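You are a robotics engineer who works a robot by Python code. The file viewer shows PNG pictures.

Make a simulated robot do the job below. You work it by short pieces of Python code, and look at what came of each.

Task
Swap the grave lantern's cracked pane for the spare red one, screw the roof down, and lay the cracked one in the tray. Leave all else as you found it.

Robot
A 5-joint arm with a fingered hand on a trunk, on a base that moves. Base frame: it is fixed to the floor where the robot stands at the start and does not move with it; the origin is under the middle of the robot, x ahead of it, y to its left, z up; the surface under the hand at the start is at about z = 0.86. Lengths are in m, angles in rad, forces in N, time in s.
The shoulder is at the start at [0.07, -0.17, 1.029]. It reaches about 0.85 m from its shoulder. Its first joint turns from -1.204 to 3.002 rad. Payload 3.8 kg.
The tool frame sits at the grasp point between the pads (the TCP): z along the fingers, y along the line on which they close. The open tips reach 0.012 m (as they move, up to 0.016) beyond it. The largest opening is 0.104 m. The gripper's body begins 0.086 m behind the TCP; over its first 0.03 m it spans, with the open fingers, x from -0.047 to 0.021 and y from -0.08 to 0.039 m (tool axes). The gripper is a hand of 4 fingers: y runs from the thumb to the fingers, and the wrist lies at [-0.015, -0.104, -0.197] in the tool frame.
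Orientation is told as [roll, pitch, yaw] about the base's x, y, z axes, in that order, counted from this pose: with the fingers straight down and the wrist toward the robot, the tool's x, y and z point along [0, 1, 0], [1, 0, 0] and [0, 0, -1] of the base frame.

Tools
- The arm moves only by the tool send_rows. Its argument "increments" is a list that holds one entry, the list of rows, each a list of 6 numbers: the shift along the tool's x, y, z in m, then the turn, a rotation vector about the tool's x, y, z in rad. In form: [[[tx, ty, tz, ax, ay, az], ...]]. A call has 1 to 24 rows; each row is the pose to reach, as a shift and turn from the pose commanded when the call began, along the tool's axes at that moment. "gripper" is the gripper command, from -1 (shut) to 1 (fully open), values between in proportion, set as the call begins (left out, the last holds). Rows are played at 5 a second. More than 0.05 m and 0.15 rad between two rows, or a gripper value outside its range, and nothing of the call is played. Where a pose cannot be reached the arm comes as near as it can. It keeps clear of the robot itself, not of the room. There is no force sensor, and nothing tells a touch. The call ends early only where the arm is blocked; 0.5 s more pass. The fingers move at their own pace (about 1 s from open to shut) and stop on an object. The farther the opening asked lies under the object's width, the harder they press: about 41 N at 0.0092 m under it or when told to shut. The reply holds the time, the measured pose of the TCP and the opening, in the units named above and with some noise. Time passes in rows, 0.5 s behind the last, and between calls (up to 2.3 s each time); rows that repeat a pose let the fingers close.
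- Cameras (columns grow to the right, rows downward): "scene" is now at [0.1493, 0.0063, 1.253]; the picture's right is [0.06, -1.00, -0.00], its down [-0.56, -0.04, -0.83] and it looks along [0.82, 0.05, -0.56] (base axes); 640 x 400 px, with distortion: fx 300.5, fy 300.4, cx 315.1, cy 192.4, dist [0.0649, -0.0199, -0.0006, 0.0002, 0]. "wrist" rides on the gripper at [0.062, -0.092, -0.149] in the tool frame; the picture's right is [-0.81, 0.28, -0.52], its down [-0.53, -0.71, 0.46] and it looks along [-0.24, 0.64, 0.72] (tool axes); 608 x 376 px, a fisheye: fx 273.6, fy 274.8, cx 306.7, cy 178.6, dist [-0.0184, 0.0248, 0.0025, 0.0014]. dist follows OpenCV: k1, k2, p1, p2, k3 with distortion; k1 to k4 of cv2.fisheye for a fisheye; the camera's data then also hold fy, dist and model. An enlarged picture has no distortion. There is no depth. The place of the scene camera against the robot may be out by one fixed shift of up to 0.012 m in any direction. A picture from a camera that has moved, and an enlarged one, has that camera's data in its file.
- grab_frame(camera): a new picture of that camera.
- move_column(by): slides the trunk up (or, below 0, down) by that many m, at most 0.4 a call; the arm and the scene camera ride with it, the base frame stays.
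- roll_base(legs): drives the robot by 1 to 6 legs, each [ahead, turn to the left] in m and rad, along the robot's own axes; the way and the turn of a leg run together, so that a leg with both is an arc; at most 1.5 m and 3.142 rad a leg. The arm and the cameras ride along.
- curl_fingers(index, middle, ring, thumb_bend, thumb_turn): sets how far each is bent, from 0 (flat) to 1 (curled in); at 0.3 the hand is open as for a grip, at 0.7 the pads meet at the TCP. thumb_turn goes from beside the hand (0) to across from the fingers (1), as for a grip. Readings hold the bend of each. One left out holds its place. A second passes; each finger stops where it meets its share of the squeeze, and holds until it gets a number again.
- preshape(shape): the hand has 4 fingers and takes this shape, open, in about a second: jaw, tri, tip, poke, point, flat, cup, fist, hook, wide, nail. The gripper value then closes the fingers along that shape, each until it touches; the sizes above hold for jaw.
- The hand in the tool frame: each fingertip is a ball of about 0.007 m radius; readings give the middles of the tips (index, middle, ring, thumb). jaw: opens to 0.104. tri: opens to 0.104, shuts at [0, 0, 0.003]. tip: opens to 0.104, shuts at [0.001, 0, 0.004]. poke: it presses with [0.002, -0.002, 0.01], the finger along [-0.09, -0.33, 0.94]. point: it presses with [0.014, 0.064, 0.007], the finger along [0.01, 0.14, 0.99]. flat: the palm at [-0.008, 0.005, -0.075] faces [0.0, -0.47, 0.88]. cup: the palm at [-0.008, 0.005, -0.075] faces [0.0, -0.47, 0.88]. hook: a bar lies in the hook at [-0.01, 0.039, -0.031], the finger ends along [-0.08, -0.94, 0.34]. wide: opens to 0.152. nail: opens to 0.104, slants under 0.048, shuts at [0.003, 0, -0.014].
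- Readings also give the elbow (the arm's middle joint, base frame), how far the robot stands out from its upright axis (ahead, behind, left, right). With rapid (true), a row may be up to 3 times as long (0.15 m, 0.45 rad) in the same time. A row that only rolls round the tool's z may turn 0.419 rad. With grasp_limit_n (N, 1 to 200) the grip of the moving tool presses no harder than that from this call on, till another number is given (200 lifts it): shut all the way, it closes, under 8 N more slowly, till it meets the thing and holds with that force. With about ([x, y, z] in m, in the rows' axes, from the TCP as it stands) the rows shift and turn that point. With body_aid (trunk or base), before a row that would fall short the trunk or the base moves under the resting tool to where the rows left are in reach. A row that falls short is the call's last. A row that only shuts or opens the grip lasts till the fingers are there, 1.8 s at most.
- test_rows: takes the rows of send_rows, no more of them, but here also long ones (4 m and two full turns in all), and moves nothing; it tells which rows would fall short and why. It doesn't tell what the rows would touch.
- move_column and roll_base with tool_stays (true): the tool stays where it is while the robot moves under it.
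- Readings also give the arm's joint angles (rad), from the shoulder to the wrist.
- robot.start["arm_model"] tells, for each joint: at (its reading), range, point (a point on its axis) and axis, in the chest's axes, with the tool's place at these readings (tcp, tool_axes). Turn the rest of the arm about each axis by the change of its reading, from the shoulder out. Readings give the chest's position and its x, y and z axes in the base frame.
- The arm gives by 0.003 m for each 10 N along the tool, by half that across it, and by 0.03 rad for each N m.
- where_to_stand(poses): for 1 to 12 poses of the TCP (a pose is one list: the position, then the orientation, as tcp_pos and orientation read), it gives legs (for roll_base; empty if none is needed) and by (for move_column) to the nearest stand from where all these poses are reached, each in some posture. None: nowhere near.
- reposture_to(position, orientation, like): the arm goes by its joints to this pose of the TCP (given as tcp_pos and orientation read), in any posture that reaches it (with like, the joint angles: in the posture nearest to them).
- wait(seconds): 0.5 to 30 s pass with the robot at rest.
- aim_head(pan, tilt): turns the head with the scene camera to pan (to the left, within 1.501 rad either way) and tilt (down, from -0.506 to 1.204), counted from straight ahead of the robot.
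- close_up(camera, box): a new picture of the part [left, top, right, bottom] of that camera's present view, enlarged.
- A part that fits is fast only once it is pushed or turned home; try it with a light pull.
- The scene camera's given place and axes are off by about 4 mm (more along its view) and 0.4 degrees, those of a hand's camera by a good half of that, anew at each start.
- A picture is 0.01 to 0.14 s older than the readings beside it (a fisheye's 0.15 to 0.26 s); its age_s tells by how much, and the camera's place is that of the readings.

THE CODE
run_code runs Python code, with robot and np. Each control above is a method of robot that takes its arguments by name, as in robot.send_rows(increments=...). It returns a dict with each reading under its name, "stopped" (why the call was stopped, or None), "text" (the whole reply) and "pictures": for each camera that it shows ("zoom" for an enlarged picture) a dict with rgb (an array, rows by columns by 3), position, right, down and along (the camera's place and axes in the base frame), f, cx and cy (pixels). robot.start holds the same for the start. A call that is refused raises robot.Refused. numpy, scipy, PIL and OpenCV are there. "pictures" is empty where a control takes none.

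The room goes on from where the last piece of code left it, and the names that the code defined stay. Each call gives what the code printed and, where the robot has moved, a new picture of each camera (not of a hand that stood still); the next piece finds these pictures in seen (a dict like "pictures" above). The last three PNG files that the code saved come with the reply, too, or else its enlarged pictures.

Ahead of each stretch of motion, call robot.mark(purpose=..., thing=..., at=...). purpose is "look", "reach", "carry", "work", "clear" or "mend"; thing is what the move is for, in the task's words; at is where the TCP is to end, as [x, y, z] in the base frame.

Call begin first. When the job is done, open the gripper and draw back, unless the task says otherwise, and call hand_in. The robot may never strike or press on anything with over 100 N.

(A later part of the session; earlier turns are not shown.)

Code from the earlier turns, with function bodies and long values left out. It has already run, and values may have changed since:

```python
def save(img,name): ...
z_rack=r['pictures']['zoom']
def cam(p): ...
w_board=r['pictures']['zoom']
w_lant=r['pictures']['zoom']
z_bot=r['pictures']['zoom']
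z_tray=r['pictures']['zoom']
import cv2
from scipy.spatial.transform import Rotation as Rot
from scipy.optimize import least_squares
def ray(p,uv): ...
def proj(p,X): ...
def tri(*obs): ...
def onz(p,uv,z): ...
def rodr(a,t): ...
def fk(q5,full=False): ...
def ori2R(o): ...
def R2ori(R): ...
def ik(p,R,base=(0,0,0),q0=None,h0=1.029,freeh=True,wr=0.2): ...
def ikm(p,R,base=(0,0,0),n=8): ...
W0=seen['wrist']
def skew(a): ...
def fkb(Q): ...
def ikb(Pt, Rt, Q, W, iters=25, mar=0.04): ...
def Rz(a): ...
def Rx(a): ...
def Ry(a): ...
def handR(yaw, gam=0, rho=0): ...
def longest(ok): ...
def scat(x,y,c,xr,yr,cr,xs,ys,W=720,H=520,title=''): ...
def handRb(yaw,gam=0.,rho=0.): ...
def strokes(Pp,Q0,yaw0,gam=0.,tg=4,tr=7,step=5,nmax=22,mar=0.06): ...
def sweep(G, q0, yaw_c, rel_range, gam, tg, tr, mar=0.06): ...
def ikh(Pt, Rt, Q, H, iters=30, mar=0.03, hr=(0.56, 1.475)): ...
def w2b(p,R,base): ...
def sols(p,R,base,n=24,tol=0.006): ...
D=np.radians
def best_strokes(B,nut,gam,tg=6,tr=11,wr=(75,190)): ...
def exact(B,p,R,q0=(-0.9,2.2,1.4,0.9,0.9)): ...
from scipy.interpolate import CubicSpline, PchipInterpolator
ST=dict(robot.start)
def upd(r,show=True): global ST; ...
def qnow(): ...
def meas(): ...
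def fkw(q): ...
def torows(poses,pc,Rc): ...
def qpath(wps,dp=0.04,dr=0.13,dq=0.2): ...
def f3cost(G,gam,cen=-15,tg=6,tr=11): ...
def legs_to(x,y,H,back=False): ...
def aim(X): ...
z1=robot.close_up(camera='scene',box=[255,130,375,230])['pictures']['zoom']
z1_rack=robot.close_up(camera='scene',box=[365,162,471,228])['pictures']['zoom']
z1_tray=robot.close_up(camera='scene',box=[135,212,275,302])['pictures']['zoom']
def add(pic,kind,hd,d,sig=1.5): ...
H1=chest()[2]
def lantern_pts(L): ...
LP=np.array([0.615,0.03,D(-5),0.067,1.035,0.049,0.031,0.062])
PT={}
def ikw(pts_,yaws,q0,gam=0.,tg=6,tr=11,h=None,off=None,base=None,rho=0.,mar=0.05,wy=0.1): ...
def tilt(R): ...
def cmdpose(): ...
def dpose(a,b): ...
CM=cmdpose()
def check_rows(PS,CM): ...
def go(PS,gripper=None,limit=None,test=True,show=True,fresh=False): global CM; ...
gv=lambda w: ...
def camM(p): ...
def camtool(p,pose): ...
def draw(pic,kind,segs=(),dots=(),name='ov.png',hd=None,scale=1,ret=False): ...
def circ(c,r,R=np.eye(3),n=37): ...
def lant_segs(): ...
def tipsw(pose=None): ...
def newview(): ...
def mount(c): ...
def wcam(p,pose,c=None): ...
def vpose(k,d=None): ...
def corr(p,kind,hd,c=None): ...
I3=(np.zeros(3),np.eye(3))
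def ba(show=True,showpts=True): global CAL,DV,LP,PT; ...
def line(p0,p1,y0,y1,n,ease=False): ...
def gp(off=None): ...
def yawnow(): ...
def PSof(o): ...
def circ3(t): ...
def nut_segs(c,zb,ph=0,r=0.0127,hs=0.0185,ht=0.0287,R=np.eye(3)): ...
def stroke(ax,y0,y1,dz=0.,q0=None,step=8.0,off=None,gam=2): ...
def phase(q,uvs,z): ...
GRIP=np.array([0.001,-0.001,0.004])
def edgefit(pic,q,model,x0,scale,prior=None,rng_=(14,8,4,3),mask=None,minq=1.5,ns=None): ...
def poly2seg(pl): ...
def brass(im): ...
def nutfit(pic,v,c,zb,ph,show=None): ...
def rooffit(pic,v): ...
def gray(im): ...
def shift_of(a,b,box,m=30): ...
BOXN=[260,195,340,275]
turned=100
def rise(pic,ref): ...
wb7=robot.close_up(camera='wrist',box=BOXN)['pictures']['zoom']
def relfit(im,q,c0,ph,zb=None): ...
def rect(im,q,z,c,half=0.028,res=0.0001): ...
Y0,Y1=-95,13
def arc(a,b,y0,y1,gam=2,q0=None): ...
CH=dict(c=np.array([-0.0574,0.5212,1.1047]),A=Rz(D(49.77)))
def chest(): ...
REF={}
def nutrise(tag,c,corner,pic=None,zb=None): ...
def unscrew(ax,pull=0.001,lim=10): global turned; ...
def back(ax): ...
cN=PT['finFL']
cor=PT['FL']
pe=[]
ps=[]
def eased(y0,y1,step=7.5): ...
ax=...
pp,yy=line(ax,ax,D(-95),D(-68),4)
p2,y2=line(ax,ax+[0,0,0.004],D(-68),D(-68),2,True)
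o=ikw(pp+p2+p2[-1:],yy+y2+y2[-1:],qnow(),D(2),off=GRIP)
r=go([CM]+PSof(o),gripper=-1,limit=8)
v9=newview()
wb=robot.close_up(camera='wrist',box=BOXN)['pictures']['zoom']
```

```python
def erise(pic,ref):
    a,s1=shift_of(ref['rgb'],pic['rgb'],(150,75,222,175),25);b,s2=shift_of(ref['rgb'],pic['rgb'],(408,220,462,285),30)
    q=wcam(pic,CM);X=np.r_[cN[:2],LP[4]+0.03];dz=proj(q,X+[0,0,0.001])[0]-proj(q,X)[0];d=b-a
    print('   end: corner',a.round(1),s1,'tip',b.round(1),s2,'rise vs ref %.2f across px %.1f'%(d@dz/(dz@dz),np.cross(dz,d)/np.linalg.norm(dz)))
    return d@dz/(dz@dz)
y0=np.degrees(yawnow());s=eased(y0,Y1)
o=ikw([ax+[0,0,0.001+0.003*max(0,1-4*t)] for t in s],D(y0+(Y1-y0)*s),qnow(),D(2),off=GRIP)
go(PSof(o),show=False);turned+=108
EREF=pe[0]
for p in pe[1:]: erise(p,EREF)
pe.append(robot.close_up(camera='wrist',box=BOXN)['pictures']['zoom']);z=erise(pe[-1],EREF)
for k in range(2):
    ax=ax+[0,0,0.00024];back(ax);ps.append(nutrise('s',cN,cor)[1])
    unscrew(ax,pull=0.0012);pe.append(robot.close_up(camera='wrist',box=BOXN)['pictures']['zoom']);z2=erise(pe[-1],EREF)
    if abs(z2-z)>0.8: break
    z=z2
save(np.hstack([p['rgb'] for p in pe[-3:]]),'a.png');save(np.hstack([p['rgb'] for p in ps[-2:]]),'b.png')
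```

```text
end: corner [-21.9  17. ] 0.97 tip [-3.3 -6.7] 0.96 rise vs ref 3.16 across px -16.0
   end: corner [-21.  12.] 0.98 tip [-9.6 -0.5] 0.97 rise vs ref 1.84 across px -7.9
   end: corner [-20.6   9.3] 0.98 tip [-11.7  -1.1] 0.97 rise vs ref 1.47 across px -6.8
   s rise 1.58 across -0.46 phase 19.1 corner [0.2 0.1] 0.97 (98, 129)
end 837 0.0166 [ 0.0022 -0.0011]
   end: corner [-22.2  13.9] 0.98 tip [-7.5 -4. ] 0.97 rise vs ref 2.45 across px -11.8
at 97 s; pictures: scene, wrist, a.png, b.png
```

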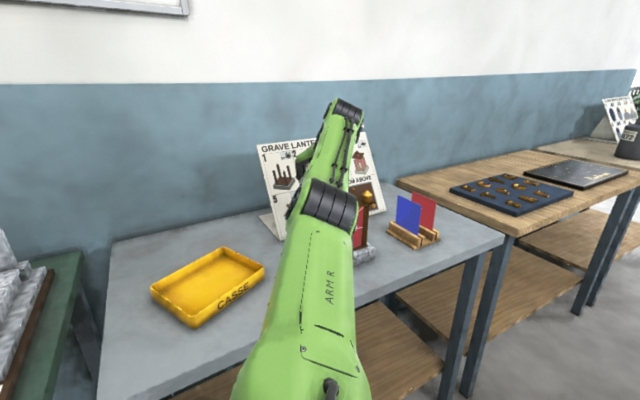

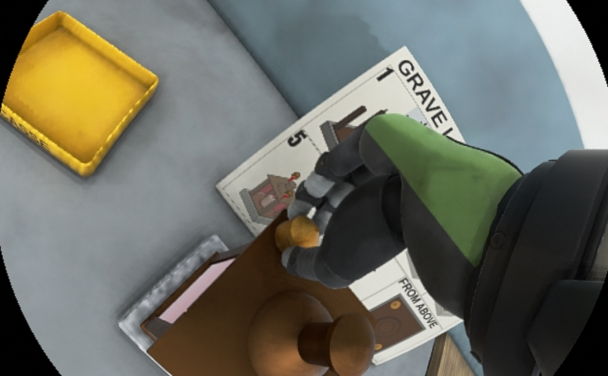

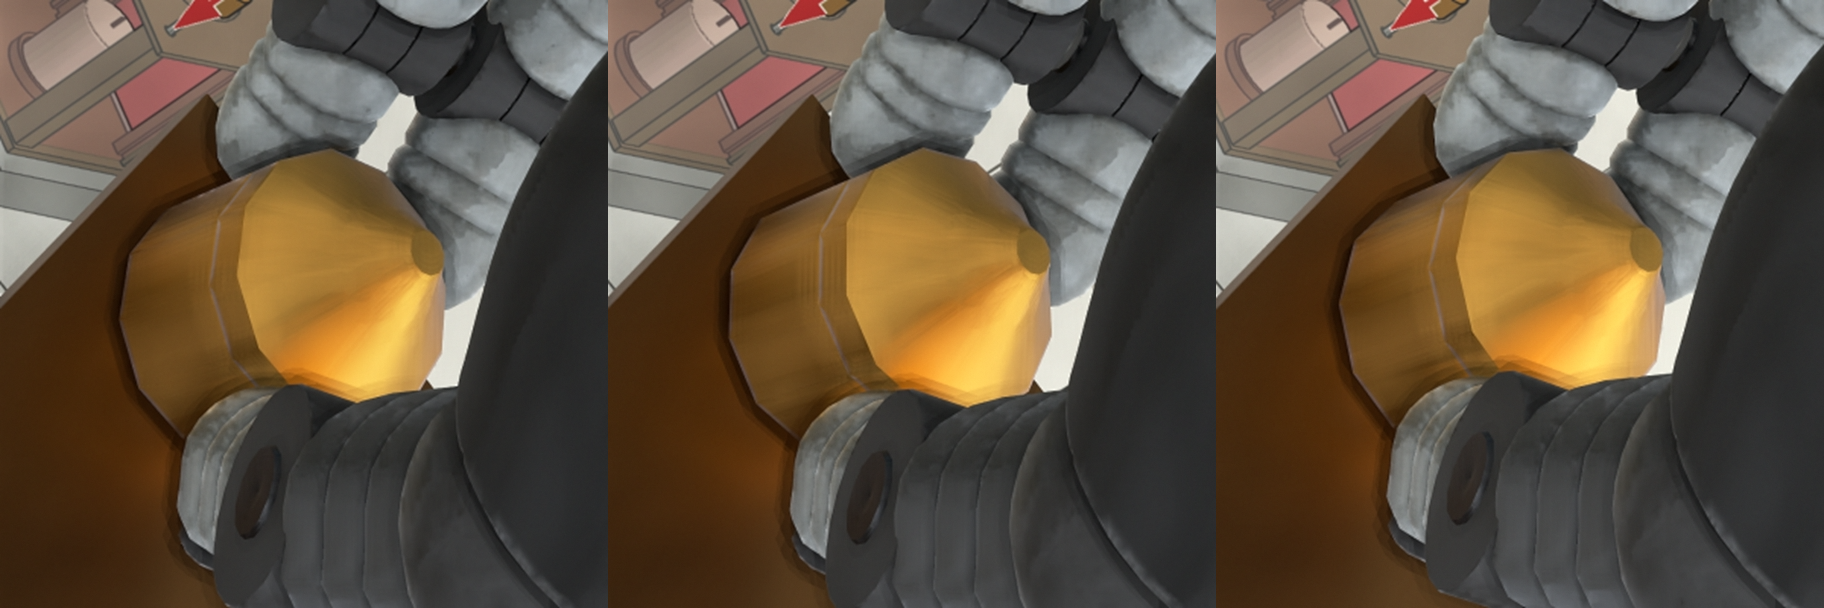

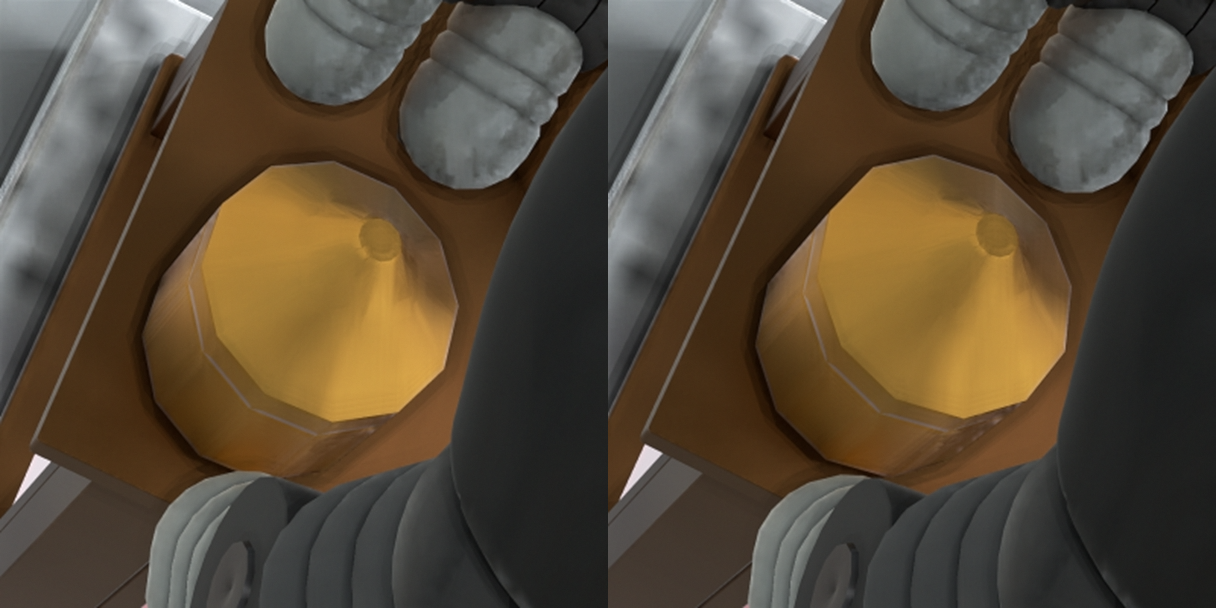

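```python
PITCH=0.0008
def endcheck(pic,prev):
    b,s2=shift_of(EREF['rgb'],pic['rgb'],(408,220,462,285),45)
    q=wcam(pic,CM)
    x,sc=edgefit(pic,q,lambda x:poly2seg([np.array([cor+eL*0.004,cor+eL*0.035])+nL*x[0]]),[0.],[1e-4],rng_=(14,6,3))
    X=np.r_[cN[:2],LP[4]+LP[6]];tipuv=np.array([437.,251.])+b
    o,d=ray(q,tipuv);t=((X+nL*x[0]-o)@nL)/(d@nL);z=(o+t*d)[2]-X[2]
    print('   end: tip',tipuv.round(1),s2,'edge %.2f'%(x[0]*1000),sc,'rise %.2f'%(z*1000));return tipuv,s2
eL=(PT['NL']-PT['FL'])/np.linalg.norm(PT['NL']-PT['FL']);nL=np.array([eL[1],-eL[0],0])
tp,_=endcheck(pe[-1],None)
ax[2]=1.0412+0.0019
for k in range(7):
    back(ax)
    unscrew(ax,pull=0.0015);pe.append(robot.close_up(camera='wrist',box=BOXN)['pictures']['zoom']);t2,s2=endcheck(pe[-1],tp)
    ax=ax+[0,0,PITCH*0.29]
    if np.linalg.norm(t2-tp)>11 or s2<0.85: print('changed');break
    tp=t2
save(np.hstack([p['rgb'] for p in pe[-3:]]),'a.png')
```

```text
end: tip [429.5 247. ] 0.97 edge 0.24 (45, 45) rise 0.86
end 945 0.0159 [ 0.0027 -0.0008]
   end: tip [423.1 240.9] 0.95 edge 1.24 (16, 45) rise 1.69
end 1053 0.0151 [ 0.0021 -0.0009]
   end: tip [424.2 248.5] 0.97 edge 0.64 (44, 45) rise 1.72
end 1162 0.0146 [ 0.0007 -0.001 ]
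   end: tip [428.2 247.9] 0.97 edge 0.23 (45, 45) rise 1.59
end 1270 0.0162 [ 0.0012 -0.0011]
   end: tip [427.1 244.4] 0.96 edge 0.69 (43, 45) rise 2.23
end 1378 0.0161 [ 0.0022 -0.0013]
   end: tip [425.1 248. ] 0.97 edge 0.48 (43, 45) rise 2.11
end 1486 0.0143 [ 0.     -0.0017]
   end: tip [426.9 250.7] 0.95 edge 0.03 (44, 45) rise 1.94
end 1594 0.0158 [ 0.0024 -0.002 ]
   end: tip [418.5 238.5] 0.88 edge 0.01 (44, 45) rise -1.06
changed
at 161 s; pictures: scene, wrist, a.png
```

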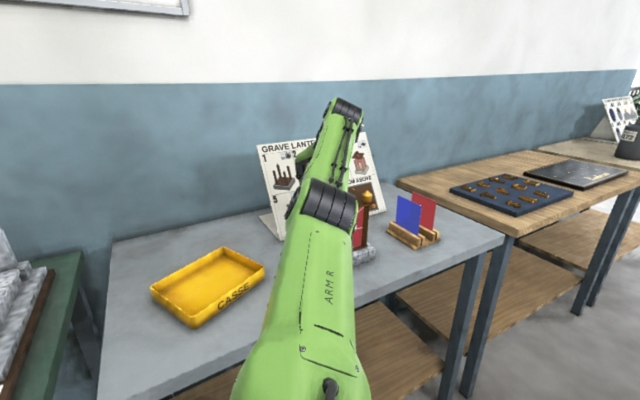

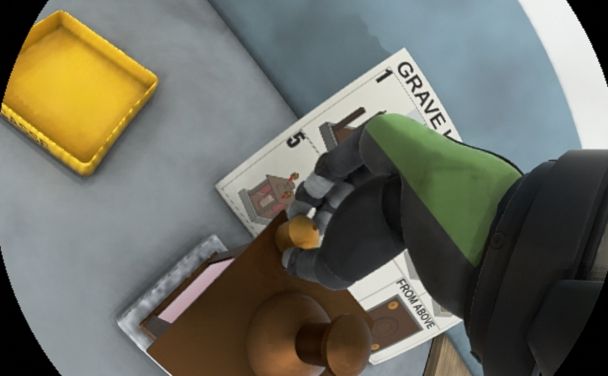

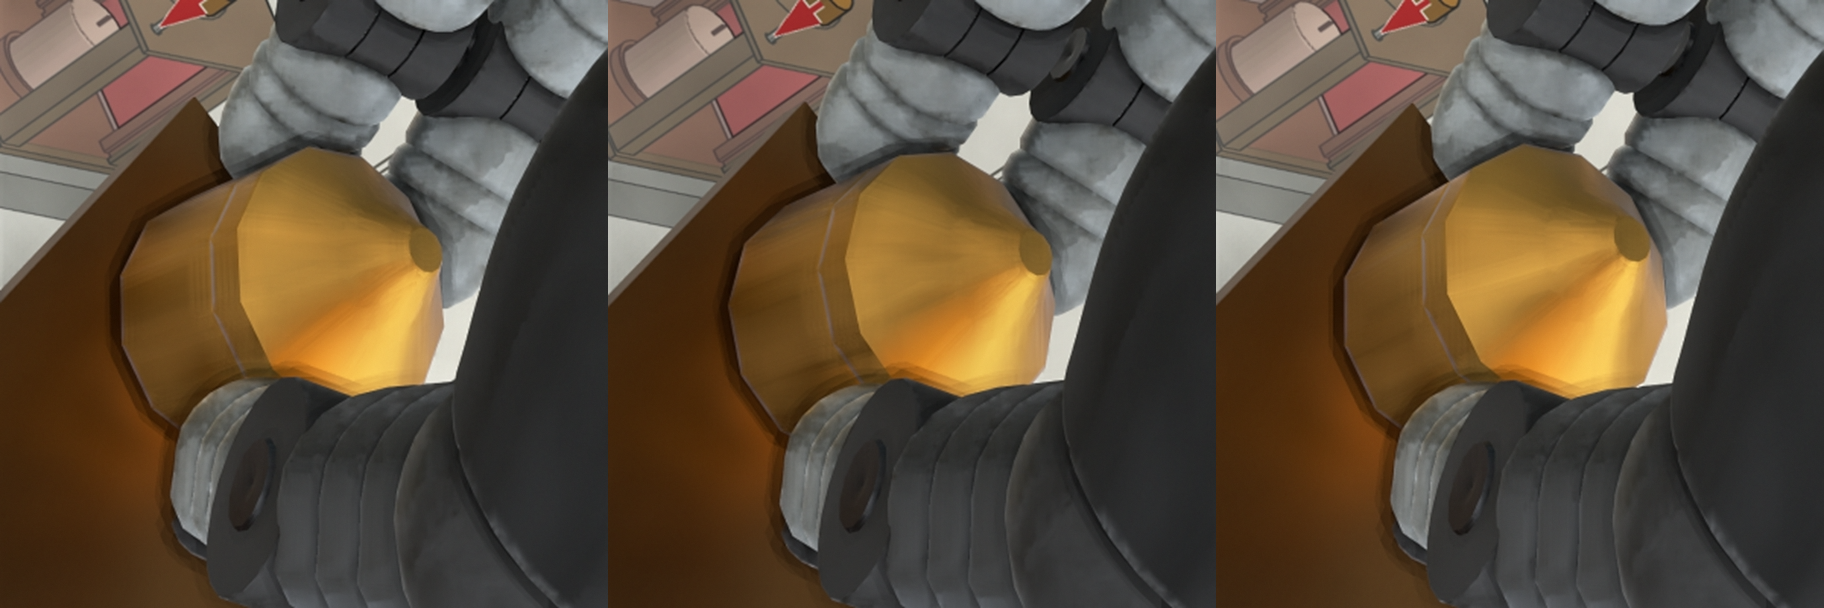

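```python
robot.mark(purpose='carry',thing='far roof finial',at=[0.70,0.2,0.88])
a0=gp();print(a0)
pp,yy=line(a0,a0+[0,0,0.006],yawnow(),yawnow(),3,True)
o=ikw(pp+pp[-1:],yy+yy[-1:],qnow(),D(2),off=GRIP)
r=go(PSof(o));print(r['fingertips']);v10=newview()
wb=robot.close_up(camera='wrist',box=BOXN)['pictures']['zoom']
draw(wb,'w',nut_segs(PT['finFL'],LP[4]+0.0035,D(3),r=0.0126,hs=0.018)+lant_segs()[:1],[],hd=v10,name='a.png');save(wb['rgb'],'b.png')
```

```text
[0.6774 0.0731 1.046 ]
t 162.4 tcp [0.6785, 0.0736, 1.0552] ori [-10.4  -0.6  13.3] w 0.0163 q [ 2.004  1.485  0.489 -1.559 -1.023] chest [-0.0577, 0.5212, 1.1051] hd 49.77 stopped None
meas-cmd (array([ 0.0001,  0.0005, -0.0009]), array([-0.03,  0.19, -0.1 ])) tilt [ 13.3  -0.6 -10.4]
[[0.0093, 0.0138, 0.0044], [-0.0083, 0.0115, 0.0036], [-0.0248, -0.0051, -0.0663], [0.0003, -0.0191, 0.0032]]
view 10 cam-cmd (array([ 0.002 , -0.001 , -0.0007]), array([-0.12,  0.27, -0.04])) meas-cmd (array([ 0.0001,  0.0005, -0.0009]), array([-0.03,  0.19, -0.1 ])) fk-cmd (array([-0.0002, -0.0001, -0.0011]), array([-0.05,  0.2 , -0.05]))
at 162 s; pictures: scene, wrist, a.png, b.png
```

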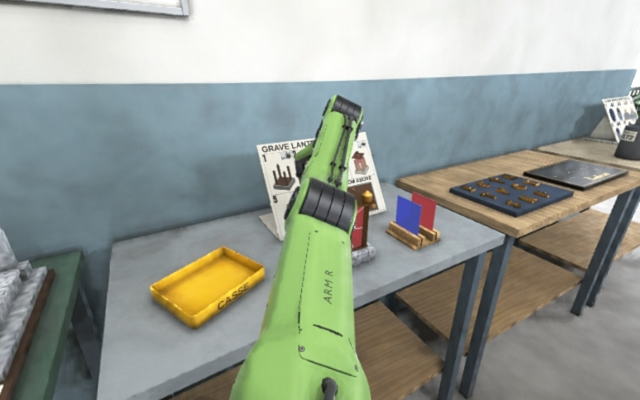

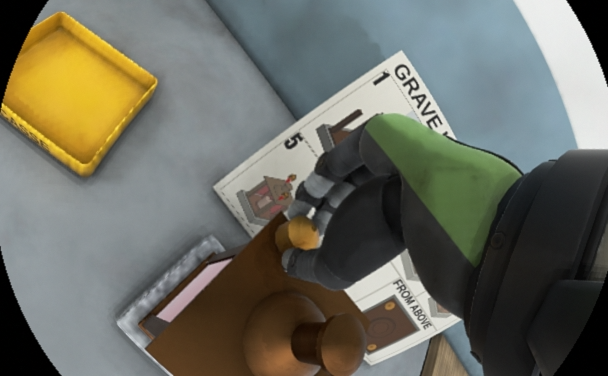

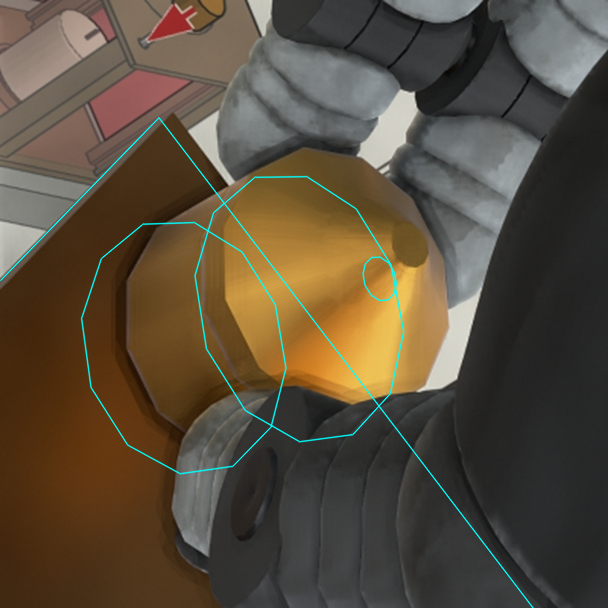

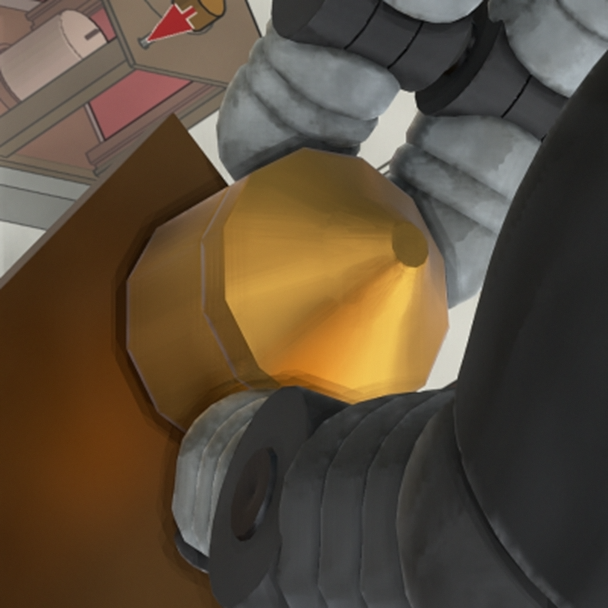

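```python
def nut_model(x,ph=None):
    # x: shoulder centre (3), tilt (2), phase ; frame with nut axis = -z of the tool
    R=Rot.from_rotvec([x[3],x[4],0]).as_matrix()@np.diag([1,-1,-1.]);t=x[5]+np.arange(13)*np.pi/6
    ring=lambda r_,h:np.array(x[:3])+np.stack([r_*np.cos(t),r_*np.sin(t),0*t+h],1)@R.T
    return ring(0.0126,-0.018),ring(0.0126,0),ring(0.0019,0.0113),R[:,2]
def nut_in_hand(pic,x0=None,show='a.png'):
    q=wcam(pic,I3);best=None
    for ph in(0,10,20):
        xx=np.r_[[0.001,-0.001,-0.003,0,0] if x0 is None else x0[:5],D(ph)]
        b,s,t,a=nut_model(xx);mid=(b[:-1]+b[1:])/2;c=b[:-1].mean(0);vis=((mid-c)*(q['position']-mid)).sum(1)>0.0002
        def model(x):
            b,s,t,a=nut_model(x);return np.r_[s[:-1],t[:-1],b[:-1][vis]],np.r_[s[1:],t[1:],b[1:][vis]]
        x,sc=edgefit(pic,q,model,xx,[1e-4]*3+[0.01]*3,prior=[0.001,0.001,0.001,0.1,0.1,1],rng_=(20,12,7,4,3),minq=1.0)
        if best is None or sc[0]>best[1][0]: best=(x,sc)
    x=best[0];b,s,t,a=nut_model(x)
    print('nut in hand: shoulder',x[:3],'tilt deg',np.degrees(x[3:5]).round(1),'bottom',b[:-1].mean(0),best[1])
    im=pic['rgb'].copy()
    for l in(b,s,t): cv2.polylines(im,[(proj(q,l)*16).round().astype(np.int32)],False,(0,255,255),1,cv2.LINE_AA,4)
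    if show: save(im,show)
    return x,b[:-1].mean(0),a
xn,nb,na=nut_in_hand(wb);print('axis world',CM[1]@na,'bottom world',CM[0]+CM[1]@nb,circ3(ST['fingertips']))
W10=seen['wrist'];q10=corr(cam(W10),'w',v10)
def topview(im,q,z,x0=0.42,x1=0.92,y0=-0.1,y1=0.55,res=0.0008):
    X,Y=np.meshgrid(np.arange(x1,x0,-res),np.arange(y1,y0,-res),indexing='ij');Pw=np.stack([X.ravel(),Y.ravel(),np.full(X.size,z)],1)
    uv=proj(q,Pw).reshape(*X.shape,2).astype(np.float32);out=cv2.remap(im,uv[...,0],uv[...,1],cv2.INTER_CUBIC)
    for x in np.arange(np.ceil(x0*20)/20,x1,0.05): i=int((x1-x)/res);cv2.line(out,(0,i),(out.shape[1],i),(255,255,255),1);cv2.putText(out,'%.2f'%x,(2,i-2),0,0.4,(255,0,0))
    for y in np.arange(np.ceil(y0*20)/20,y1,0.05): j=int((y1-y)/res);cv2.line(out,(j,0),(j,out.shape[0]),(255,255,255),1);cv2.putText(out,'%.2f'%y,(j+2,12),0,0.4,(255,0,0))
    return out
save(topview(W10['rgb'],q10,0.855),'b.png')
qs1=lambda p:corr(cam(p),'s',H1);qs0=lambda p:corr(cam(p),'s',0);qw0=lambda p:corr(cam(p),'w',0)
TR=[]
for a,b,c in[((80,285),(235,318),(22,178)),((531,220),(564,122),(106,202)),((528,76),(380,45),(131,136)),((160,122),(53,198),(55,114))]:
    X,e=tri((qs0(z_tray),a),(qs1(z1_tray),b),(qw0(W0),c));TR.append(X);print('tray rim',X,e)
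print('board foot',tri((qw0(w_board),(96,365)),(qs1(z1),(175,350))),tri((qs0(z_rack),(324,108)),(qs1(z1_rack),(147,180))))
print('stone',tri((qs0(z_bot),(84,240)),(qw0(w_lant),(116,322))),tri((qs0(z_bot),(556,292)),(qw0(w_lant),(349,452))),'rack foot',tri((qs0(z_rack),(436,356)),(qs1(z1_rack),(480,334))))
```

```text
nut in hand: shoulder [ 0.0016 -0.0009 -0.0007] tilt deg [-0.8  3.6] bottom [ 0.0027 -0.0006  0.0173] (152, 202)
axis world [-0.0553  0.1085  0.9926] bottom world [0.6781 0.0726 1.0386] (array([ 0.0024, -0.002 ]), np.float64(0.017232840779071532))
tray rim [0.573  0.4261 0.8948] [0.001, 0.0011, 0.001]
tray rim [0.6414 0.2446 0.8927] [0.0022, 0.0013, 0.0031]
tray rim [0.7895 0.2974 0.8906] [0.0027, 0.0038, 0.005]
tray rim [0.7203 0.4799 0.893 ] [0.0027, 0.0029, 0.005]
board foot (array([0.7661, 0.1336, 0.8629]), [0.0005, 0.0005]) (array([ 0.7313, -0.2884,  0.8589]), [0.0007, 0.0007])
stone (array([0.5564, 0.1083, 0.8925]), [0.0005, 0.0005]) (array([ 0.5429, -0.0384,  0.8916]), [0.0016, 0.0016]) rack foot (array([ 0.4999, -0.2724,  0.8595]), [0.0001, 0.0001])
at 162 s; pictures: a.png, b.png
```

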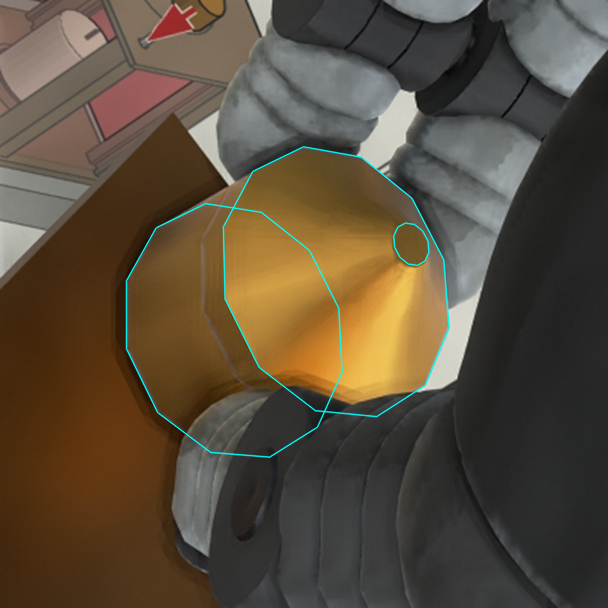

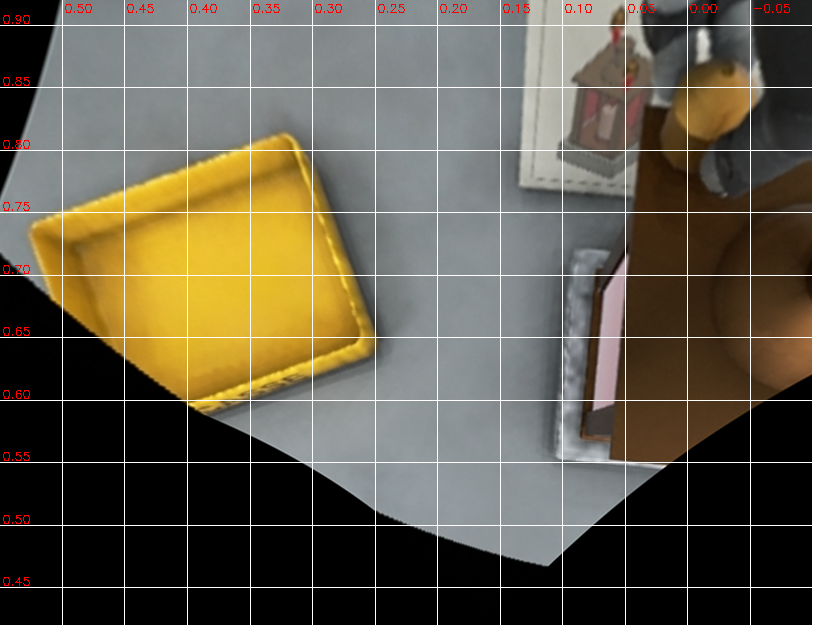

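```python
ZT=0.8595
def inhand_gr(na):
    # hand tilt (gam,rho) that makes tool-frame direction na point up
    s=least_squares(lambda x:(handR(0,x[0],x[1])@na)[:2],[0,0]);return s.x
g_,r_=inhand_gr(na);print(np.degrees([g_,r_]))
def scan(spot,off,g_,r_,hs,yaws=range(-80,21,10),base=None,q0=[1.4,1.2,0.6,-1.5,0.]):
    for h in hs:
        out=[]
        for y in yaws:
            a=ikw([spot],[D(y)],q0,g_,6,6,h=h,off=off,rho=r_,base=base)[0];out.append((y,round(float(np.hypot(*a['er'][:2])+a['ep']*2000),1),a['q'].round(2)))
        print(h,[o_[:2] for o_ in out],min(out,key=lambda t:t[1])[2])
for spot in([0.735,0.195,ZT],[0.72,0.19,ZT],[0.54,0.30,ZT]):
    print(spot);scan(spot,nb,g_,r_,[1.1047,1.05,1.0])
```

```text
[ 0.8136 -3.6441]
[0.735, 0.195, 0.8595]
1.1047 [(-80, 0.4), (-70, 4.0), (-60, 7.8), (-50, 10.7), (-40, 12.4), (-30, 42.5), (-20, 26.5), (-10, 51.0), (0, 53.9), (10, 182.2), (20, 189.0)] [ 0.91  1.2   0.47 -1.57  1.19]
1.05 [(-80, 2.3), (-70, 2.2), (-60, 6.2), (-50, 9.5), (-40, 11.8), (-30, 12.9), (-20, 13.0), (-10, 11.9), (0, 17.8), (10, 34.1), (20, 122.3)] [ 0.98  1.25  0.57 -1.63  0.95]
1.0 [(-80, 5.8), (-70, 1.2), (-60, 2.9), (-50, 6.4), (-40, 9.1), (-30, 10.7), (-20, 11.3), (-10, 10.7), (0, 9.1), (10, 6.5), (20, 3.1)] [ 1.01  1.29  0.7  -1.72  0.94]
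[0.72, 0.19, 0.8595]
1.1047 [(-80, 3.3), (-70, 7.5), (-60, 11.2), (-50, 13.9), (-40, 15.4), (-30, 49.7), (-20, 29.4), (-10, 48.9), (0, 164.0), (10, 168.3), (20, 174.9)] [ 0.91  1.21  0.46 -1.61  1.15]
1.05 [(-80, 1.3), (-70, 5.7), (-60, 9.6), (-50, 12.7), (-40, 14.8), (-30, 15.8), (-20, 15.8), (-10, 14.7), (0, 18.1), (10, 31.4), (20, 103.9)] [ 0.94  1.26  0.6  -1.73  1.11]
1.0 [(-80, 2.2), (-70, 2.2), (-60, 6.3), (-50, 9.6), (-40, 12.1), (-30, 13.6), (-20, 14.0), (-10, 13.4), (0, 11.8), (10, 9.3), (20, 5.9)] [ 0.97  1.3   0.72 -1.81  1.1 ]
[0.54, 0.3, 0.8595]
1.1047 [(-80, 149.6), (-70, 141.8), (-60, 134.9), (-50, 128.9), (-40, 124.0), (-30, 120.1), (-20, 117.4), (-10, 116.0), (0, 115.9), (10, 117.1), (20, 119.5)] [ 1.21  1.09  0.08 -1.96 -0.31]
1.05 [(-80, 192.6), (-70, 184.2), (-60, 176.6), (-50, 170.0), (-40, 164.3), (-30, 159.7), (-20, 156.4), (-10, 154.3), (0, 153.5), (10, 154.2), (20, 156.1)] [ 1.44  1.2   0.08 -1.96 -0.33]
1.0 [(-80, 232.4), (-70, 222.8), (-60, 213.8), (-50, 205.6), (-40, 198.2), (-30, 191.9), (-20, 186.6), (-10, 182.7), (0, 180.1), (10, 179.1), (20, 179.7)] [ 1.74  1.29  0.08 -1.96 -0.44]
at 162 s; pictures: none, as the robot has not moved
```

```python
c_,A_,h_=chest()
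for back_ in(0.13,0.16):
    bNR=(c_[0]-back_*np.cos(h_),c_[1]-back_*np.sin(h_),h_);d=PT['finNR'][:2]-np.array(bNR[:2]);print('stand',bNR,np.linalg.norm(d),np.degrees(np.arctan2(d[1],d[0])-h_))
    for gam in(2,):
        for h in np.arange(1.03,1.12,0.01):
            ys=D(np.linspace(-95,13,10));o=ikw([np.r_[PT['finNR'][:2],1.042]]*10,ys,[1.0,1.5,0.5,-1.6,1.0],D(gam),h=h,off=GRIP,base=bNR)
            T_=np.array([tilt(a['R']) for a in o]);print(round(h,2),'gam',T_[:,1].round(0),'rho',T_[:,2].round(0),round(max(a['ep'] for a in o),4),min(a['q'][3] for a in o).round(2))
bNR=(c_[0]-0.135*np.cos(h_),c_[1]-0.135*np.sin(h_),h_)
print('nut');scan([0.665,0.175,ZT],nb,g_,r_,[1.06,1.0],yaws=range(-100,21,10),base=bNR)
print('roof pick');scan(np.r_[LP[:2],1.068],GRIP,0,0,[1.1,1.06,1.03],yaws=range(-100,21,10),base=bNR)
print('roof put');scan([0.55,0.2,0.903],GRIP,0,0,[1.2,1.1,1.06,1.0,0.95,0.9],yaws=range(-130,61,10),base=bNR)
```

```text
stand (np.float64(-0.14136147784610742), np.float64(0.4219504647975739), np.float64(0.8686503687175778)) 0.8344288251641926 -81.55116393545192
1.03 gam [-0. -0. -0.  0.  1.  1. -0. -1. -2. -2.] rho [ 14.   9.   6.   3.   1.   0.  -1.  -4.  -8. -13.] 0.0 -1.92
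1.04 gam [ 0.  0.  1.  1.  2.  2.  1. -0. -1. -1.] rho [ 12.   7.   4.   1.  -0.  -0.  -0.  -3.  -7. -12.] 0.0 -1.92
1.05 gam [ 0.  1.  1.  2.  3.  4.  3.  1. -0. -1.] rho [ 10.   6.   2.  -1.  -1.  -0.   0.  -1.  -5. -10.] 0.0 -1.91
1.06 gam [ 1.  1.  2.  3.  5.  5.  4.  2.  0. -0.] rho [ 9.  4.  0. -2. -2. -1.  1. -0. -4. -9.] 0.0 -1.91
1.07 gam [1. 1. 2. 4. 6. 7. 5. 3. 1. 0.] rho [ 7.  2. -1. -4. -4. -1.  2.  1. -2. -7.] 0.0 -1.9
1.08 gam [1. 2. 3. 5. 7. 8. 7. 4. 2. 0.] rho [ 6.  1. -3. -5. -5. -1.  3.  2. -1. -6.] 0.0 -1.89
1.09 gam [1. 2. 4. 6. 8. 9. 8. 5. 2. 1.] rho [ 4. -0. -4. -7. -6. -1.  4.  4.  0. -5.] 0.0001 -1.88
1.1 gam [ 2.  2.  4.  6.  9. 11.  9.  5.  3.  1.] rho [ 3. -2. -6. -8. -7. -1.  5.  5.  2. -3.] 0.0001 -1.87
1.11 gam [ 2.  3.  4.  7. 10. 12. 10.  6.  3.  1.] rho [ 2. -3. -7. -9. -8. -1.  5.  6.  3. -2.] 0.0001 -1.86
1.12 gam [ 2.  3.  5.  8. 11. 13. 10.  6.  3.  2.] rho [  0.  -4.  -8. -10.  -8.  -1.   6.   7.   4.  -1.] 0.0001 -1.85
stand (np.float64(-0.16073720350290144), np.float64(0.39904672590470636), np.float64(0.8686503687175778)) 0.8393613231142937 -79.52513107892437
1.03 gam [-0. -0. -1. -0.  0.  0. -0. -1. -2. -2.] rho [ 17.  12.   8.   5.   2.   1.  -1.  -3.  -7. -12.] 0.0 -1.92
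1.04 gam [ 0. -0.  0.  1.  1.  2.  1. -0. -1. -2.] rho [ 15.  10.   6.   3.   1.   0.  -0.  -2.  -6. -10.] 0.0 -1.92
1.05 gam [ 0.  0.  1.  1.  2.  3.  3.  1. -0. -1.] rho [13.  9.  4.  1. -1. -1.  0. -1. -4. -9.] 0.0 -1.91
1.06 gam [ 1.  1.  1.  2.  4.  5.  4.  2.  0. -0.] rho [12.  7.  3. -0. -2. -1.  1.  0. -3. -7.] 0.0 -1.91
1.07 gam [1. 1. 2. 3. 5. 6. 5. 3. 1. 0.] rho [10.  5.  1. -2. -3. -2.  1.  1. -2. -6.] 0.0 -1.9
1.08 gam [1. 1. 2. 4. 6. 7. 7. 4. 2. 1.] rho [ 9.  4. -0. -4. -5. -2.  2.  2. -0. -5.] 0.0 -1.9
1.09 gam [1. 2. 3. 4. 7. 9. 8. 5. 2. 1.] rho [ 7.  2. -2. -5. -6. -3.  2.  4.  1. -4.] 0.0001 -1.89
1.1 gam [ 1.  2.  3.  5.  8. 10.  9.  6.  3.  1.] rho [ 6.  1. -3. -6. -7. -3.  3.  5.  2. -2.] 0.0001 -1.88
1.11 gam [ 2.  2.  3.  6.  8. 11. 10.  6.  3.  2.] rho [ 5. -0. -5. -8. -8. -3.  4.  6.  3. -1.] 0.0001 -1.87
1.12 gam [ 2.  2.  4.  6.  9. 12. 11.  7.  4.  2.] rho [ 3. -2. -6. -9. -9. -3.  4.  7.  4. -1.] 0.0001 -1.86
nut
1.06 [(-100, 14.3), (-90, 10.1), (-80, 5.5), (-70, 0.8), (-60, 4.0), (-50, 8.5), (-40, 12.3), (-30, 15.0), (-20, 16.2), (-10, 15.8), (0, 21.9), (10, 40.3), (20, 54.2)] [ 0.92  1.14  0.75 -1.75  1.11]
1.0 [(-100, 18.9), (-90, 14.7), (-80, 10.2), (-70, 5.4), (-60, 0.5), (-50, 4.1), (-40, 8.2), (-30, 11.4), (-20, 13.4), (-10, 14.1), (0, 13.4), (10, 11.4), (20, 12.7)] [ 1.01  1.18  0.84 -1.79  0.88]
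roof pick
1.1 [(-100, 19.7), (-90, 14.6), (-80, 9.8), (-70, 5.6), (-60, 2.2), (-50, 0.3), (-40, 1.9), (-30, 2.5), (-20, 2.1), (-10, 0.7), (0, 1.7), (10, 5.0), (20, 9.2)] [ 1.33  1.42  0.73 -1.66  0.4 ]
1.06 [(-100, 26.2), (-90, 21.0), (-80, 16.1), (-70, 11.9), (-60, 8.4), (-50, 5.7), (-40, 4.0), (-30, 3.2), (-20, 3.4), (-10, 4.5), (0, 6.7), (10, 9.8), (20, 13.7)] [ 1.59  1.4   0.75 -1.63 -0.02]
1.03 [(-100, 31.8), (-90, 26.4), (-80, 21.5), (-70, 17.1), (-60, 13.6), (-50, 10.8), (-40, 9.0), (-30, 8.0), (-20, 8.1), (-10, 9.1), (0, 11.0), (10, 14.0), (20, 17.8)] [ 1.61  1.4   0.83 -1.63 -0.02]
roof put
1.2 [(-130, 46.0), (-120, 52.3), (-110, 53.2), (-100, 75.8), (-90, 58.0), (-80, 56.8), (-70, 70.7), (-60, 57.5), (-50, 46.0), (-40, 49.8), (-30, 48.6), (-20, 77.9), (-10, 232.8), (0, 53.3), (10, 54.8), (20, 56.2), (30, 57.5), (40, 241.1), (50, 242.5), (60, 243.7)] [ 1.2   1.06  0.08 -1.96  1.88]
1.1 [(-130, 99.8), (-120, 90.2), (-110, 80.4), (-100, 70.4), (-90, 60.4), (-80, 50.6), (-70, 77.4), (-60, 66.0), (-50, 80.1), (-40, 48.4), (-30, 49.0), (-20, 49.0), (-10, 52.8), (0, 157.9), (10, 47.7), (20, 47.6), (30, 47.4), (40, 47.2), (50, 46.9), (60, 46.3)] [ 1.53  1.1   0.08 -1.88 -1.21]
1.06 [(-130, 129.5), (-120, 119.4), (-110, 109.0), (-100, 98.4), (-90, 87.9), (-80, 77.5), (-70, 67.3), (-60, 57.3), (-50, 73.7), (-40, 87.0), (-30, 69.2), (-20, 48.4), (-10, 47.5), (0, 47.6), (10, 50.9), (20, 43.0), (30, 41.7), (40, 40.6), (50, 39.5), (60, 139.8)] [ 1.7   1.16  0.08 -1.91 -1.07]
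1.0 [(-130, 168.8), (-120, 158.6), (-110, 148.1), (-100, 137.4), (-90, 224.3), (-80, 115.8), (-70, 104.9), (-60, 94.1), (-50, 83.5), (-40, 73.0), (-30, 63.0), (-20, 98.1), (-10, 78.8), (0, 60.8), (10, 43.9), (20, 38.8), (30, 35.0), (40, 31.4), (50, 34.3), (60, 40.3)] [ 2.01  1.24  0.08 -1.95 -0.89]
0.95 [(-130, 306.8), (-120, 276.3), (-110, 285.6), (-100, 299.7), (-90, 153.6), (-80, 143.1), (-70, 132.3), (-60, 121.5), (-50, 110.4), (-40, 99.4), (-30, 88.3), (-20, 77.5), (-10, 67.1), (0, 57.6), (10, 49.5), (20, 43.3), (30, 39.7), (40, 38.8), (50, 40.4), (60, 44.1)] [ 2.29  1.29  0.08 -1.96 -0.84]
0.9 [(-130, 424.9), (-120, 309.0), (-110, 281.2), (-100, 216.0), (-90, 285.5), (-80, 310.8), (-70, 272.8), (-60, 343.0), (-50, 318.4), (-40, 118.7), (-30, 107.5), (-20, 96.1), (-10, 84.7), (0, 73.6), (10, 63.3), (20, 54.8), (30, 48.8), (40, 46.2), (50, 47.0), (60, 51.0)] [ 2.55  1.31  0.08 -1.96 -0.77]
at 162 s; pictures: none, as the robot has not moved
```

```python
def caps(a,b,r0,r1=None,n=None):
    a=np.array(a,float);b=np.array(b,float);r1=r0 if r1 is None else r1;n=n or max(2,int(np.linalg.norm(b-a)/(0.6*min(r0,r1)))+1)
    return [np.r_[a+(b-a)*t,r0+(r1-r0)*t] for t in np.linspace(0,1,n)]
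def finger_chain(m,tip,L=(0.042,0.026,0.021),sg=1):
    m=np.array(m);tip=np.array(tip);d=tip-m;dd=np.hypot(d[1],d[2])
    def ch(b):
        an=np.array([0,-b,-1.8*b]);return np.cumsum(np.array(L)[:,None]*np.stack([np.sin(an),np.cos(an)],1),0)
    bs=np.linspace(0,1.7,120);b=bs[np.argmin([abs(np.linalg.norm(ch(b)[-1])-dd) for b in bs])];c=ch(b)*[sg,1]
    a=np.arctan2(d[1],d[2])-np.arctan2(*c[-1]);c=c@np.array([[np.cos(a),-np.sin(a)],[np.sin(a),np.cos(a)]])
    return [m]+[np.r_[m[0]+d[0]*f,m[1:]+cc] for f,cc in zip((0.47,0.76,1),c)]
def hand_spheres(tips=None):
    tips=np.array(ST['fingertips'] if tips is None else tips);S=[];N=[]
    for k,(mx,t) in enumerate(zip((0.011,-0.011,-0.032),tips[:3])):
        c=finger_chain([mx,0.027,-0.061],t);s=caps(c[0],c[1],0.0105)+caps(c[1],c[2],0.0095)+caps(c[2],c[3],0.009,0.007);S+=s;N+=['finger%d'%k]*len(s)
    c=finger_chain([0.004,-0.04,-0.098],tips[3],L=(0.055,0.034,0.022),sg=-1)
    s=caps(c[0],c[1],0.02,0.015)+caps(c[1],c[2],0.012)+caps(c[2],c[3],0.011,0.007);S+=s;N+=['thumb']*len(s)
    for x in(0.004,-0.013,-0.03): s=caps([x,0.022,-0.068],[x,-0.05,-0.125],0.017,0.022);S+=s;N+=['palm']*len(s)
    s=caps([-0.015,-0.062,-0.14],[-0.015,-0.104,-0.197],0.04,0.048);S+=s;N+=['wrist']*len(s)
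    s=caps([0.062,-0.092,-0.149],[0.066,-0.102,-0.162],0.022)+caps([0.06,-0.1,-0.16],[0.02,-0.07,-0.15],0.009);S+=s;N+=['camera']*len(s)
    return np.array(S),N
def box(c,half,yaw=0,R=None): return (np.array(c,float),np.array(half,float),Rz(yaw) if R is None else R)
TY=D(-5.3);LC=np.r_[LP[:2],0];LR=Rz(LP[2])
def Lw(x,y,z): return LC+LR@np.array([x,y,z])
trc=np.mean(TR,0);tra=np.arctan2(*(TR[2]-TR[1]+TR[3]-TR[0])[1::-1]);TRR=Rz(tra);print(trc,np.degrees(tra))
OBST={'table':box(Rz(TY)@[0.452+0.28,0.1,0]+[0,0,0.84],[0.28,0.53,0.02],TY),'stone':box(Lw(0,0,0.876),[0.074,0.074,0.0165],LP[2]),
 'body':box(Lw(0,0,0.958),[0.059,0.059,0.067],LP[2]),'roof':box(Lw(0,0,1.0265),[0.068,0.068,0.002],LP[2]),'chimney':box(Lw(0,0,1.058),[0.017,0.017,0.028],LP[2]),
 'nutNR':box(np.r_[PT['finNR'][:2],1.043],[0.012,0.012,0.015]),
 'board':box([0.83,-0.086,0.995],[0.003,0.213,0.153],R=Rz(D(-4.7))@Ry(D(29))),'wall':box(Rz(TY)@[1.06,0,1.2],[0.05,2,1.2],TY),
 'rack':box([0.57,-0.221,0.878],[0.067,0.056,0.019],TY),'blue':box((PT['blueN']+PT['blueF'])/2-[0,0,0.06],[0.044,0.002,0.06],TY),'red':box((PT['redN']+PT['redF'])/2-[0,0,0.06],[0.044,0.002,0.06],TY),
 'bench':box(Rz(TY)@[0.72,-0.95,0]+[0,0,0.89],[0.33,0.5,0.03],TY)}
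for k,(ax_,sg) in{'trayN':(0,-1),'trayF':(0,1),'trayL':(1,1),'trayR':(1,-1)}.items():
    hx=np.array([0.081,0.099]);c=np.zeros(3);c[ax_]=sg*hx[ax_];hh=np.r_[hx,0.017];hh[ax_]=0.002;OBST[k]=box(np.r_[trc[:2],0.877]+TRR@c,hh,tra)
def clear(o,tips=None,extra=None,skip=(),base=None,h=None,show=0.03):
    S,N=hand_spheres(tips)
    if extra is not None: S=np.r_[S,np.array(extra)];N=N+['held']*len(extra)
    c,A,_=chest()
    if base is not None: c=np.array([base[0],base[1],c[2]]);A=Rz(base[2])
    if h is not None: c=np.array([c[0],c[1],h])
    res={}
    for i,a in enumerate(o):
        Pw=a['p']+S[:,:3]@a['R'].T;rad=S[:,3];nm=list(N)
        if 'q' in a:
            js=fk(a['q'],True)[2];sh,el,wr=[A@js[k][0]+c for k in(1,2,3)]
            s=np.array(caps(sh,el,0.07,0.065)+caps(el,wr,0.058,0.042));Pw=np.r_[Pw,s[:,:3]];rad=np.r_[rad,s[:,3]];nm+=['arm']*len(s)
        for k,(bc,bh,bR) in OBST.items():
            if k in skip: continue
            d=np.abs((Pw-bc)@bR)-bh;d=np.linalg.norm(np.maximum(d,0),axis=1)+np.minimum(d.max(1),0)-rad;j=d.argmin()
            if k not in res or d[j]<res[k][0]: res[k]=(round(float(d[j]),4),nm[j],i)
    if show: print('clear',{k:v for k,v in res.items() if v[0]<show})
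    return res
def plan(wp,off,q0=None,gam=0.,rho=0.,tg=6,tr=6,dp=0.04,dr=0.135,dq=0.2,slow=(0.006,0.003),h=None,base=None,start=None,nd=70,wy=0.1):
    """wp rows: x,y,z,yaw(deg) of tool point off; smooth path, eased at both ends"""
    wp=np.array(wp,float);s=np.r_[0,np.cumsum(np.linalg.norm(np.diff(wp,axis=0)*[1,1,1,0.002],axis=1)+1e-6)]
    ss=np.linspace(0,s[-1],nd);W_=PchipInterpolator(s,wp)(ss)
    gam=np.interp(ss,s,np.broadcast_to(gam,len(s)));rho=np.interp(ss,s,np.broadcast_to(rho,len(s)))
    o=ikw(W_[:,:3],D(W_[:,3]),qnow() if q0 is None else q0,gam,tg,tr,h=h,off=off,rho=rho,base=base,wy=wy)
    Pp=np.array([a['p'] for a in o]);Rr=Rot.from_matrix([a['R'] for a in o]);Q=np.array([a['q'] for a in o])
    dl=np.linalg.norm(np.diff(Pp,axis=0),axis=1);da=(Rr[1:]*Rr[:-1].inv()).magnitude();ds=np.diff(ss);sm=(ss[1:]+ss[:-1])/2
    lim=np.minimum(slow[0]+0.9*sm,slow[1]+0.6*(s[-1]-sm))
    c=np.r_[0,np.cumsum(np.maximum.reduce([dl/dp,da/dr,np.abs(np.diff(Q,axis=0)).max(1)/dq,ds/lim]))];n=int(np.ceil(c[-1]))
    from scipy.spatial.transform import Slerp
    t=np.interp(np.linspace(0,c[-1],n+1)[1:],c,ss);Rs=Slerp(ss,Rr)(t).as_matrix();ep=np.interp(t,ss,[a['ep'] for a in o])
    out=[dict(p=p,R=R,q=q,ep=e) for p,R,q,e in zip(CubicSpline(ss,Pp)(t),Rs,CubicSpline(ss,Q)(t),ep)]
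    return out
def showp(o,off=None,every=1):
    off=np.zeros(3) if off is None else off
    for i,a in enumerate(o):
        if i%every==0 or i==len(o)-1: print(i,(a['p']+a['R']@off).round(4),tilt(a['R']).round(1),a['q'].round(2),round(float(a['ep']),4))
SPOT_FL=np.array([0.737,0.197,ZT]);b0=gp(nb)
o=plan([[*b0,13],[b0[0],b0[1]+0.001,1.054,13],[0.695,0.135,1.058,-2],[0.724,0.188,1.005,-42],[0.737,0.197,0.925,-72],[0.737,0.197,ZT+0.010,-80]],nb,gam=[D(2),D(2),g_,g_,g_,g_],rho=[0,0,r_,r_,r_,r_],tr=8)
showp(o,nb);print(dpose((o[0]['p'],o[0]['R']),CM))
held=[np.r_[nb+[0,0,-0.009],0.0125]]
clear(o,extra=held);
```

```text
[0.6811 0.362  0.8928] 19.84288261312836
0 [0.6781 0.073  1.0506] [13.4 -3.2 -9.8] [ 2.05  1.48  0.52 -1.58 -1.03] 0.0001
1 [0.6799 0.0819 1.0559] [11.9 -2.8 -8.7] [ 2.03  1.47  0.53 -1.59 -0.98] 0.0001
2 [0.6865 0.1078 1.0575] [ 6.  -0.4 -4.4] [ 1.96  1.44  0.53 -1.61 -0.8 ] 0.0
3 [0.6935 0.1308 1.058 ] [-0.5  2.5 -2. ] [ 1.88  1.41  0.54 -1.63 -0.61] 0.0
4 [0.6998 0.1465 1.0557] [-7.6  4.9 -1.6] [ 1.78  1.38  0.56 -1.64 -0.44] 0.0
5 [0.7057 0.1588 1.0486] [-14.9   6.9  -2.5] [ 1.67  1.36  0.57 -1.65 -0.28] 0.0
6 [0.7111 0.1692 1.0388] [-22.4   8.   -4.6] [ 1.55  1.35  0.6  -1.65 -0.11] 0.0001
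7 [0.7162 0.1779 1.0274] [-29.9   7.9  -6.9] [ 1.42  1.33  0.63 -1.66  0.05] 0.0001
8 [0.721  0.1847 1.0145] [-37.4   6.8  -8.6] [ 1.31  1.32  0.66 -1.67  0.22] 0.0001
9 [0.7252 0.189  1.0008] [-44.8   5.1  -9. ] [ 1.21  1.31  0.67 -1.68  0.38] 0.0
10 [0.7292 0.192  0.9853] [-52.1   3.5  -8.3] [ 1.13  1.3   0.68 -1.68  0.55] 0.0
11 [0.7328 0.1945 0.9676] [-59.3   2.2  -6.9] [ 1.07  1.29  0.67 -1.68  0.71] 0.0
12 [0.7359 0.1963 0.9463] [-66.5   1.2  -5.1] [ 1.02  1.27  0.65 -1.68  0.88] 0.0
13 [0.737  0.197  0.9174] [-73.5   0.8  -3.7] [ 0.97  1.25  0.6  -1.66  1.03] 0.0
14 [0.737  0.197  0.8947] [-77.2   0.7  -3.1] [ 0.94  1.23  0.55 -1.63  1.12] 0.0
15 [0.737  0.197  0.8815] [-78.9   0.7  -2.8] [ 0.93  1.22  0.52 -1.61  1.16] 0.0
16 [0.737 0.197 0.874] [-79.6   0.7  -2.7] [ 0.92  1.21  0.51 -1.6   1.18] 0.0
17 [0.737  0.197  0.8695] [-80.    0.7  -2.6] [ 0.92  1.21  0.5  -1.59  1.19] 0.0
(array([-0.0007,  0.0001,  0.012 ]), array([ 1.13, -2.13, -0.02]))
clear {'table': (0.006, 'held', 17), 'body': (0.0219, 'held', 0), 'roof': (0.0184, 'held', 0), 'chimney': (0.013, 'thumb', 0), 'trayR': (0.027, 'thumb', 17)}
at 162 s; pictures: none, as the robot has not moved
```

```python
o=plan([[*b0,13],[b0[0],b0[1]+0.001,1.054,13],[0.695,0.135,1.058,-2],[0.724,0.188,1.005,-42],[0.737,0.197,0.925,-72],[0.737,0.197,ZT,-78]],nb,gam=[D(2),D(2),g_,g_,g_,g_],rho=[0,0,r_,r_,r_,r_],tr=9,nd=140,slow=(0.005,0.002))
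showp(o,nb,3);print(o[-1]['R']@na)
robot.mark(purpose='carry',thing='far roof finial',at=[float(v) for v in o[-1]['p']])
r=go(PSof(o));v11=newview()
wb=robot.close_up(camera='wrist',box=BOXN)['pictures']['zoom'];nut_in_hand(wb,xn)
sa=robot.close_up(camera='scene',box=[225,190,331,256])['pictures']['zoom'];save(sa['rgb'],'b.png')
```

```text
0 [0.6781 0.0729 1.0487] [ 13.4  -2.3 -10.4] [ 2.03  1.48  0.52 -1.57 -1.02] 0.0001
3 [0.6923 0.1273 1.0579] [ 0.7  1.9 -2.1] [ 1.9   1.41  0.54 -1.63 -0.65] 0.0
6 [0.7103 0.1676 1.0405] [-21.2   7.9  -4.3] [ 1.56  1.35  0.6  -1.65 -0.14] 0.0001
9 [0.7246 0.1885 1.003 ] [-43.6   4.9  -9.8] [ 1.21  1.31  0.68 -1.68  0.36] 0.0
12 [0.7352 0.196  0.9522] [-65.5   1.2  -5.3] [ 1.02  1.28  0.66 -1.68  0.85] 0.0
15 [0.737  0.197  0.8771] [-77.4   0.8  -3.6] [ 0.93  1.21  0.51 -1.59  1.13] 0.0
18 [0.737  0.197  0.8595] [-78.    0.8  -3.7] [ 0.92  1.2   0.47 -1.56  1.16] 0.0
[0.0015 0.0001 1.    ]
t 166.6 tcp [0.7358, 0.1958, 0.8775] ori [ -3.8   1.  -78. ] w 0.0164 q [ 0.922  1.201  0.469 -1.557  1.155] chest [-0.0578, 0.5208, 1.1051] hd 49.77 stopped None
meas-cmd (array([0.0002, 0.    , 0.0006]), array([ 0.18,  0.15, -0.03])) tilt [-78.    1.   -3.8]
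view 11 cam-cmd (array([-0.0017, -0.0004,  0.0009]), array([ 0.19,  0.25, -0.09])) meas-cmd (array([0.0002, 0.    , 0.0006]), array([ 0.18,  0.15, -0.03])) fk-cmd (array([-0.0003, -0.0001,  0.0007]), array([0.14, 0.09, 0.06]))
nut in hand: shoulder [ 0.0015 -0.0012 -0.0015] tilt deg [1.5 2.5] bottom [ 0.0023 -0.0016  0.0164] (147, 199)
at 167 s; pictures: scene, wrist, a.png, b.png
```

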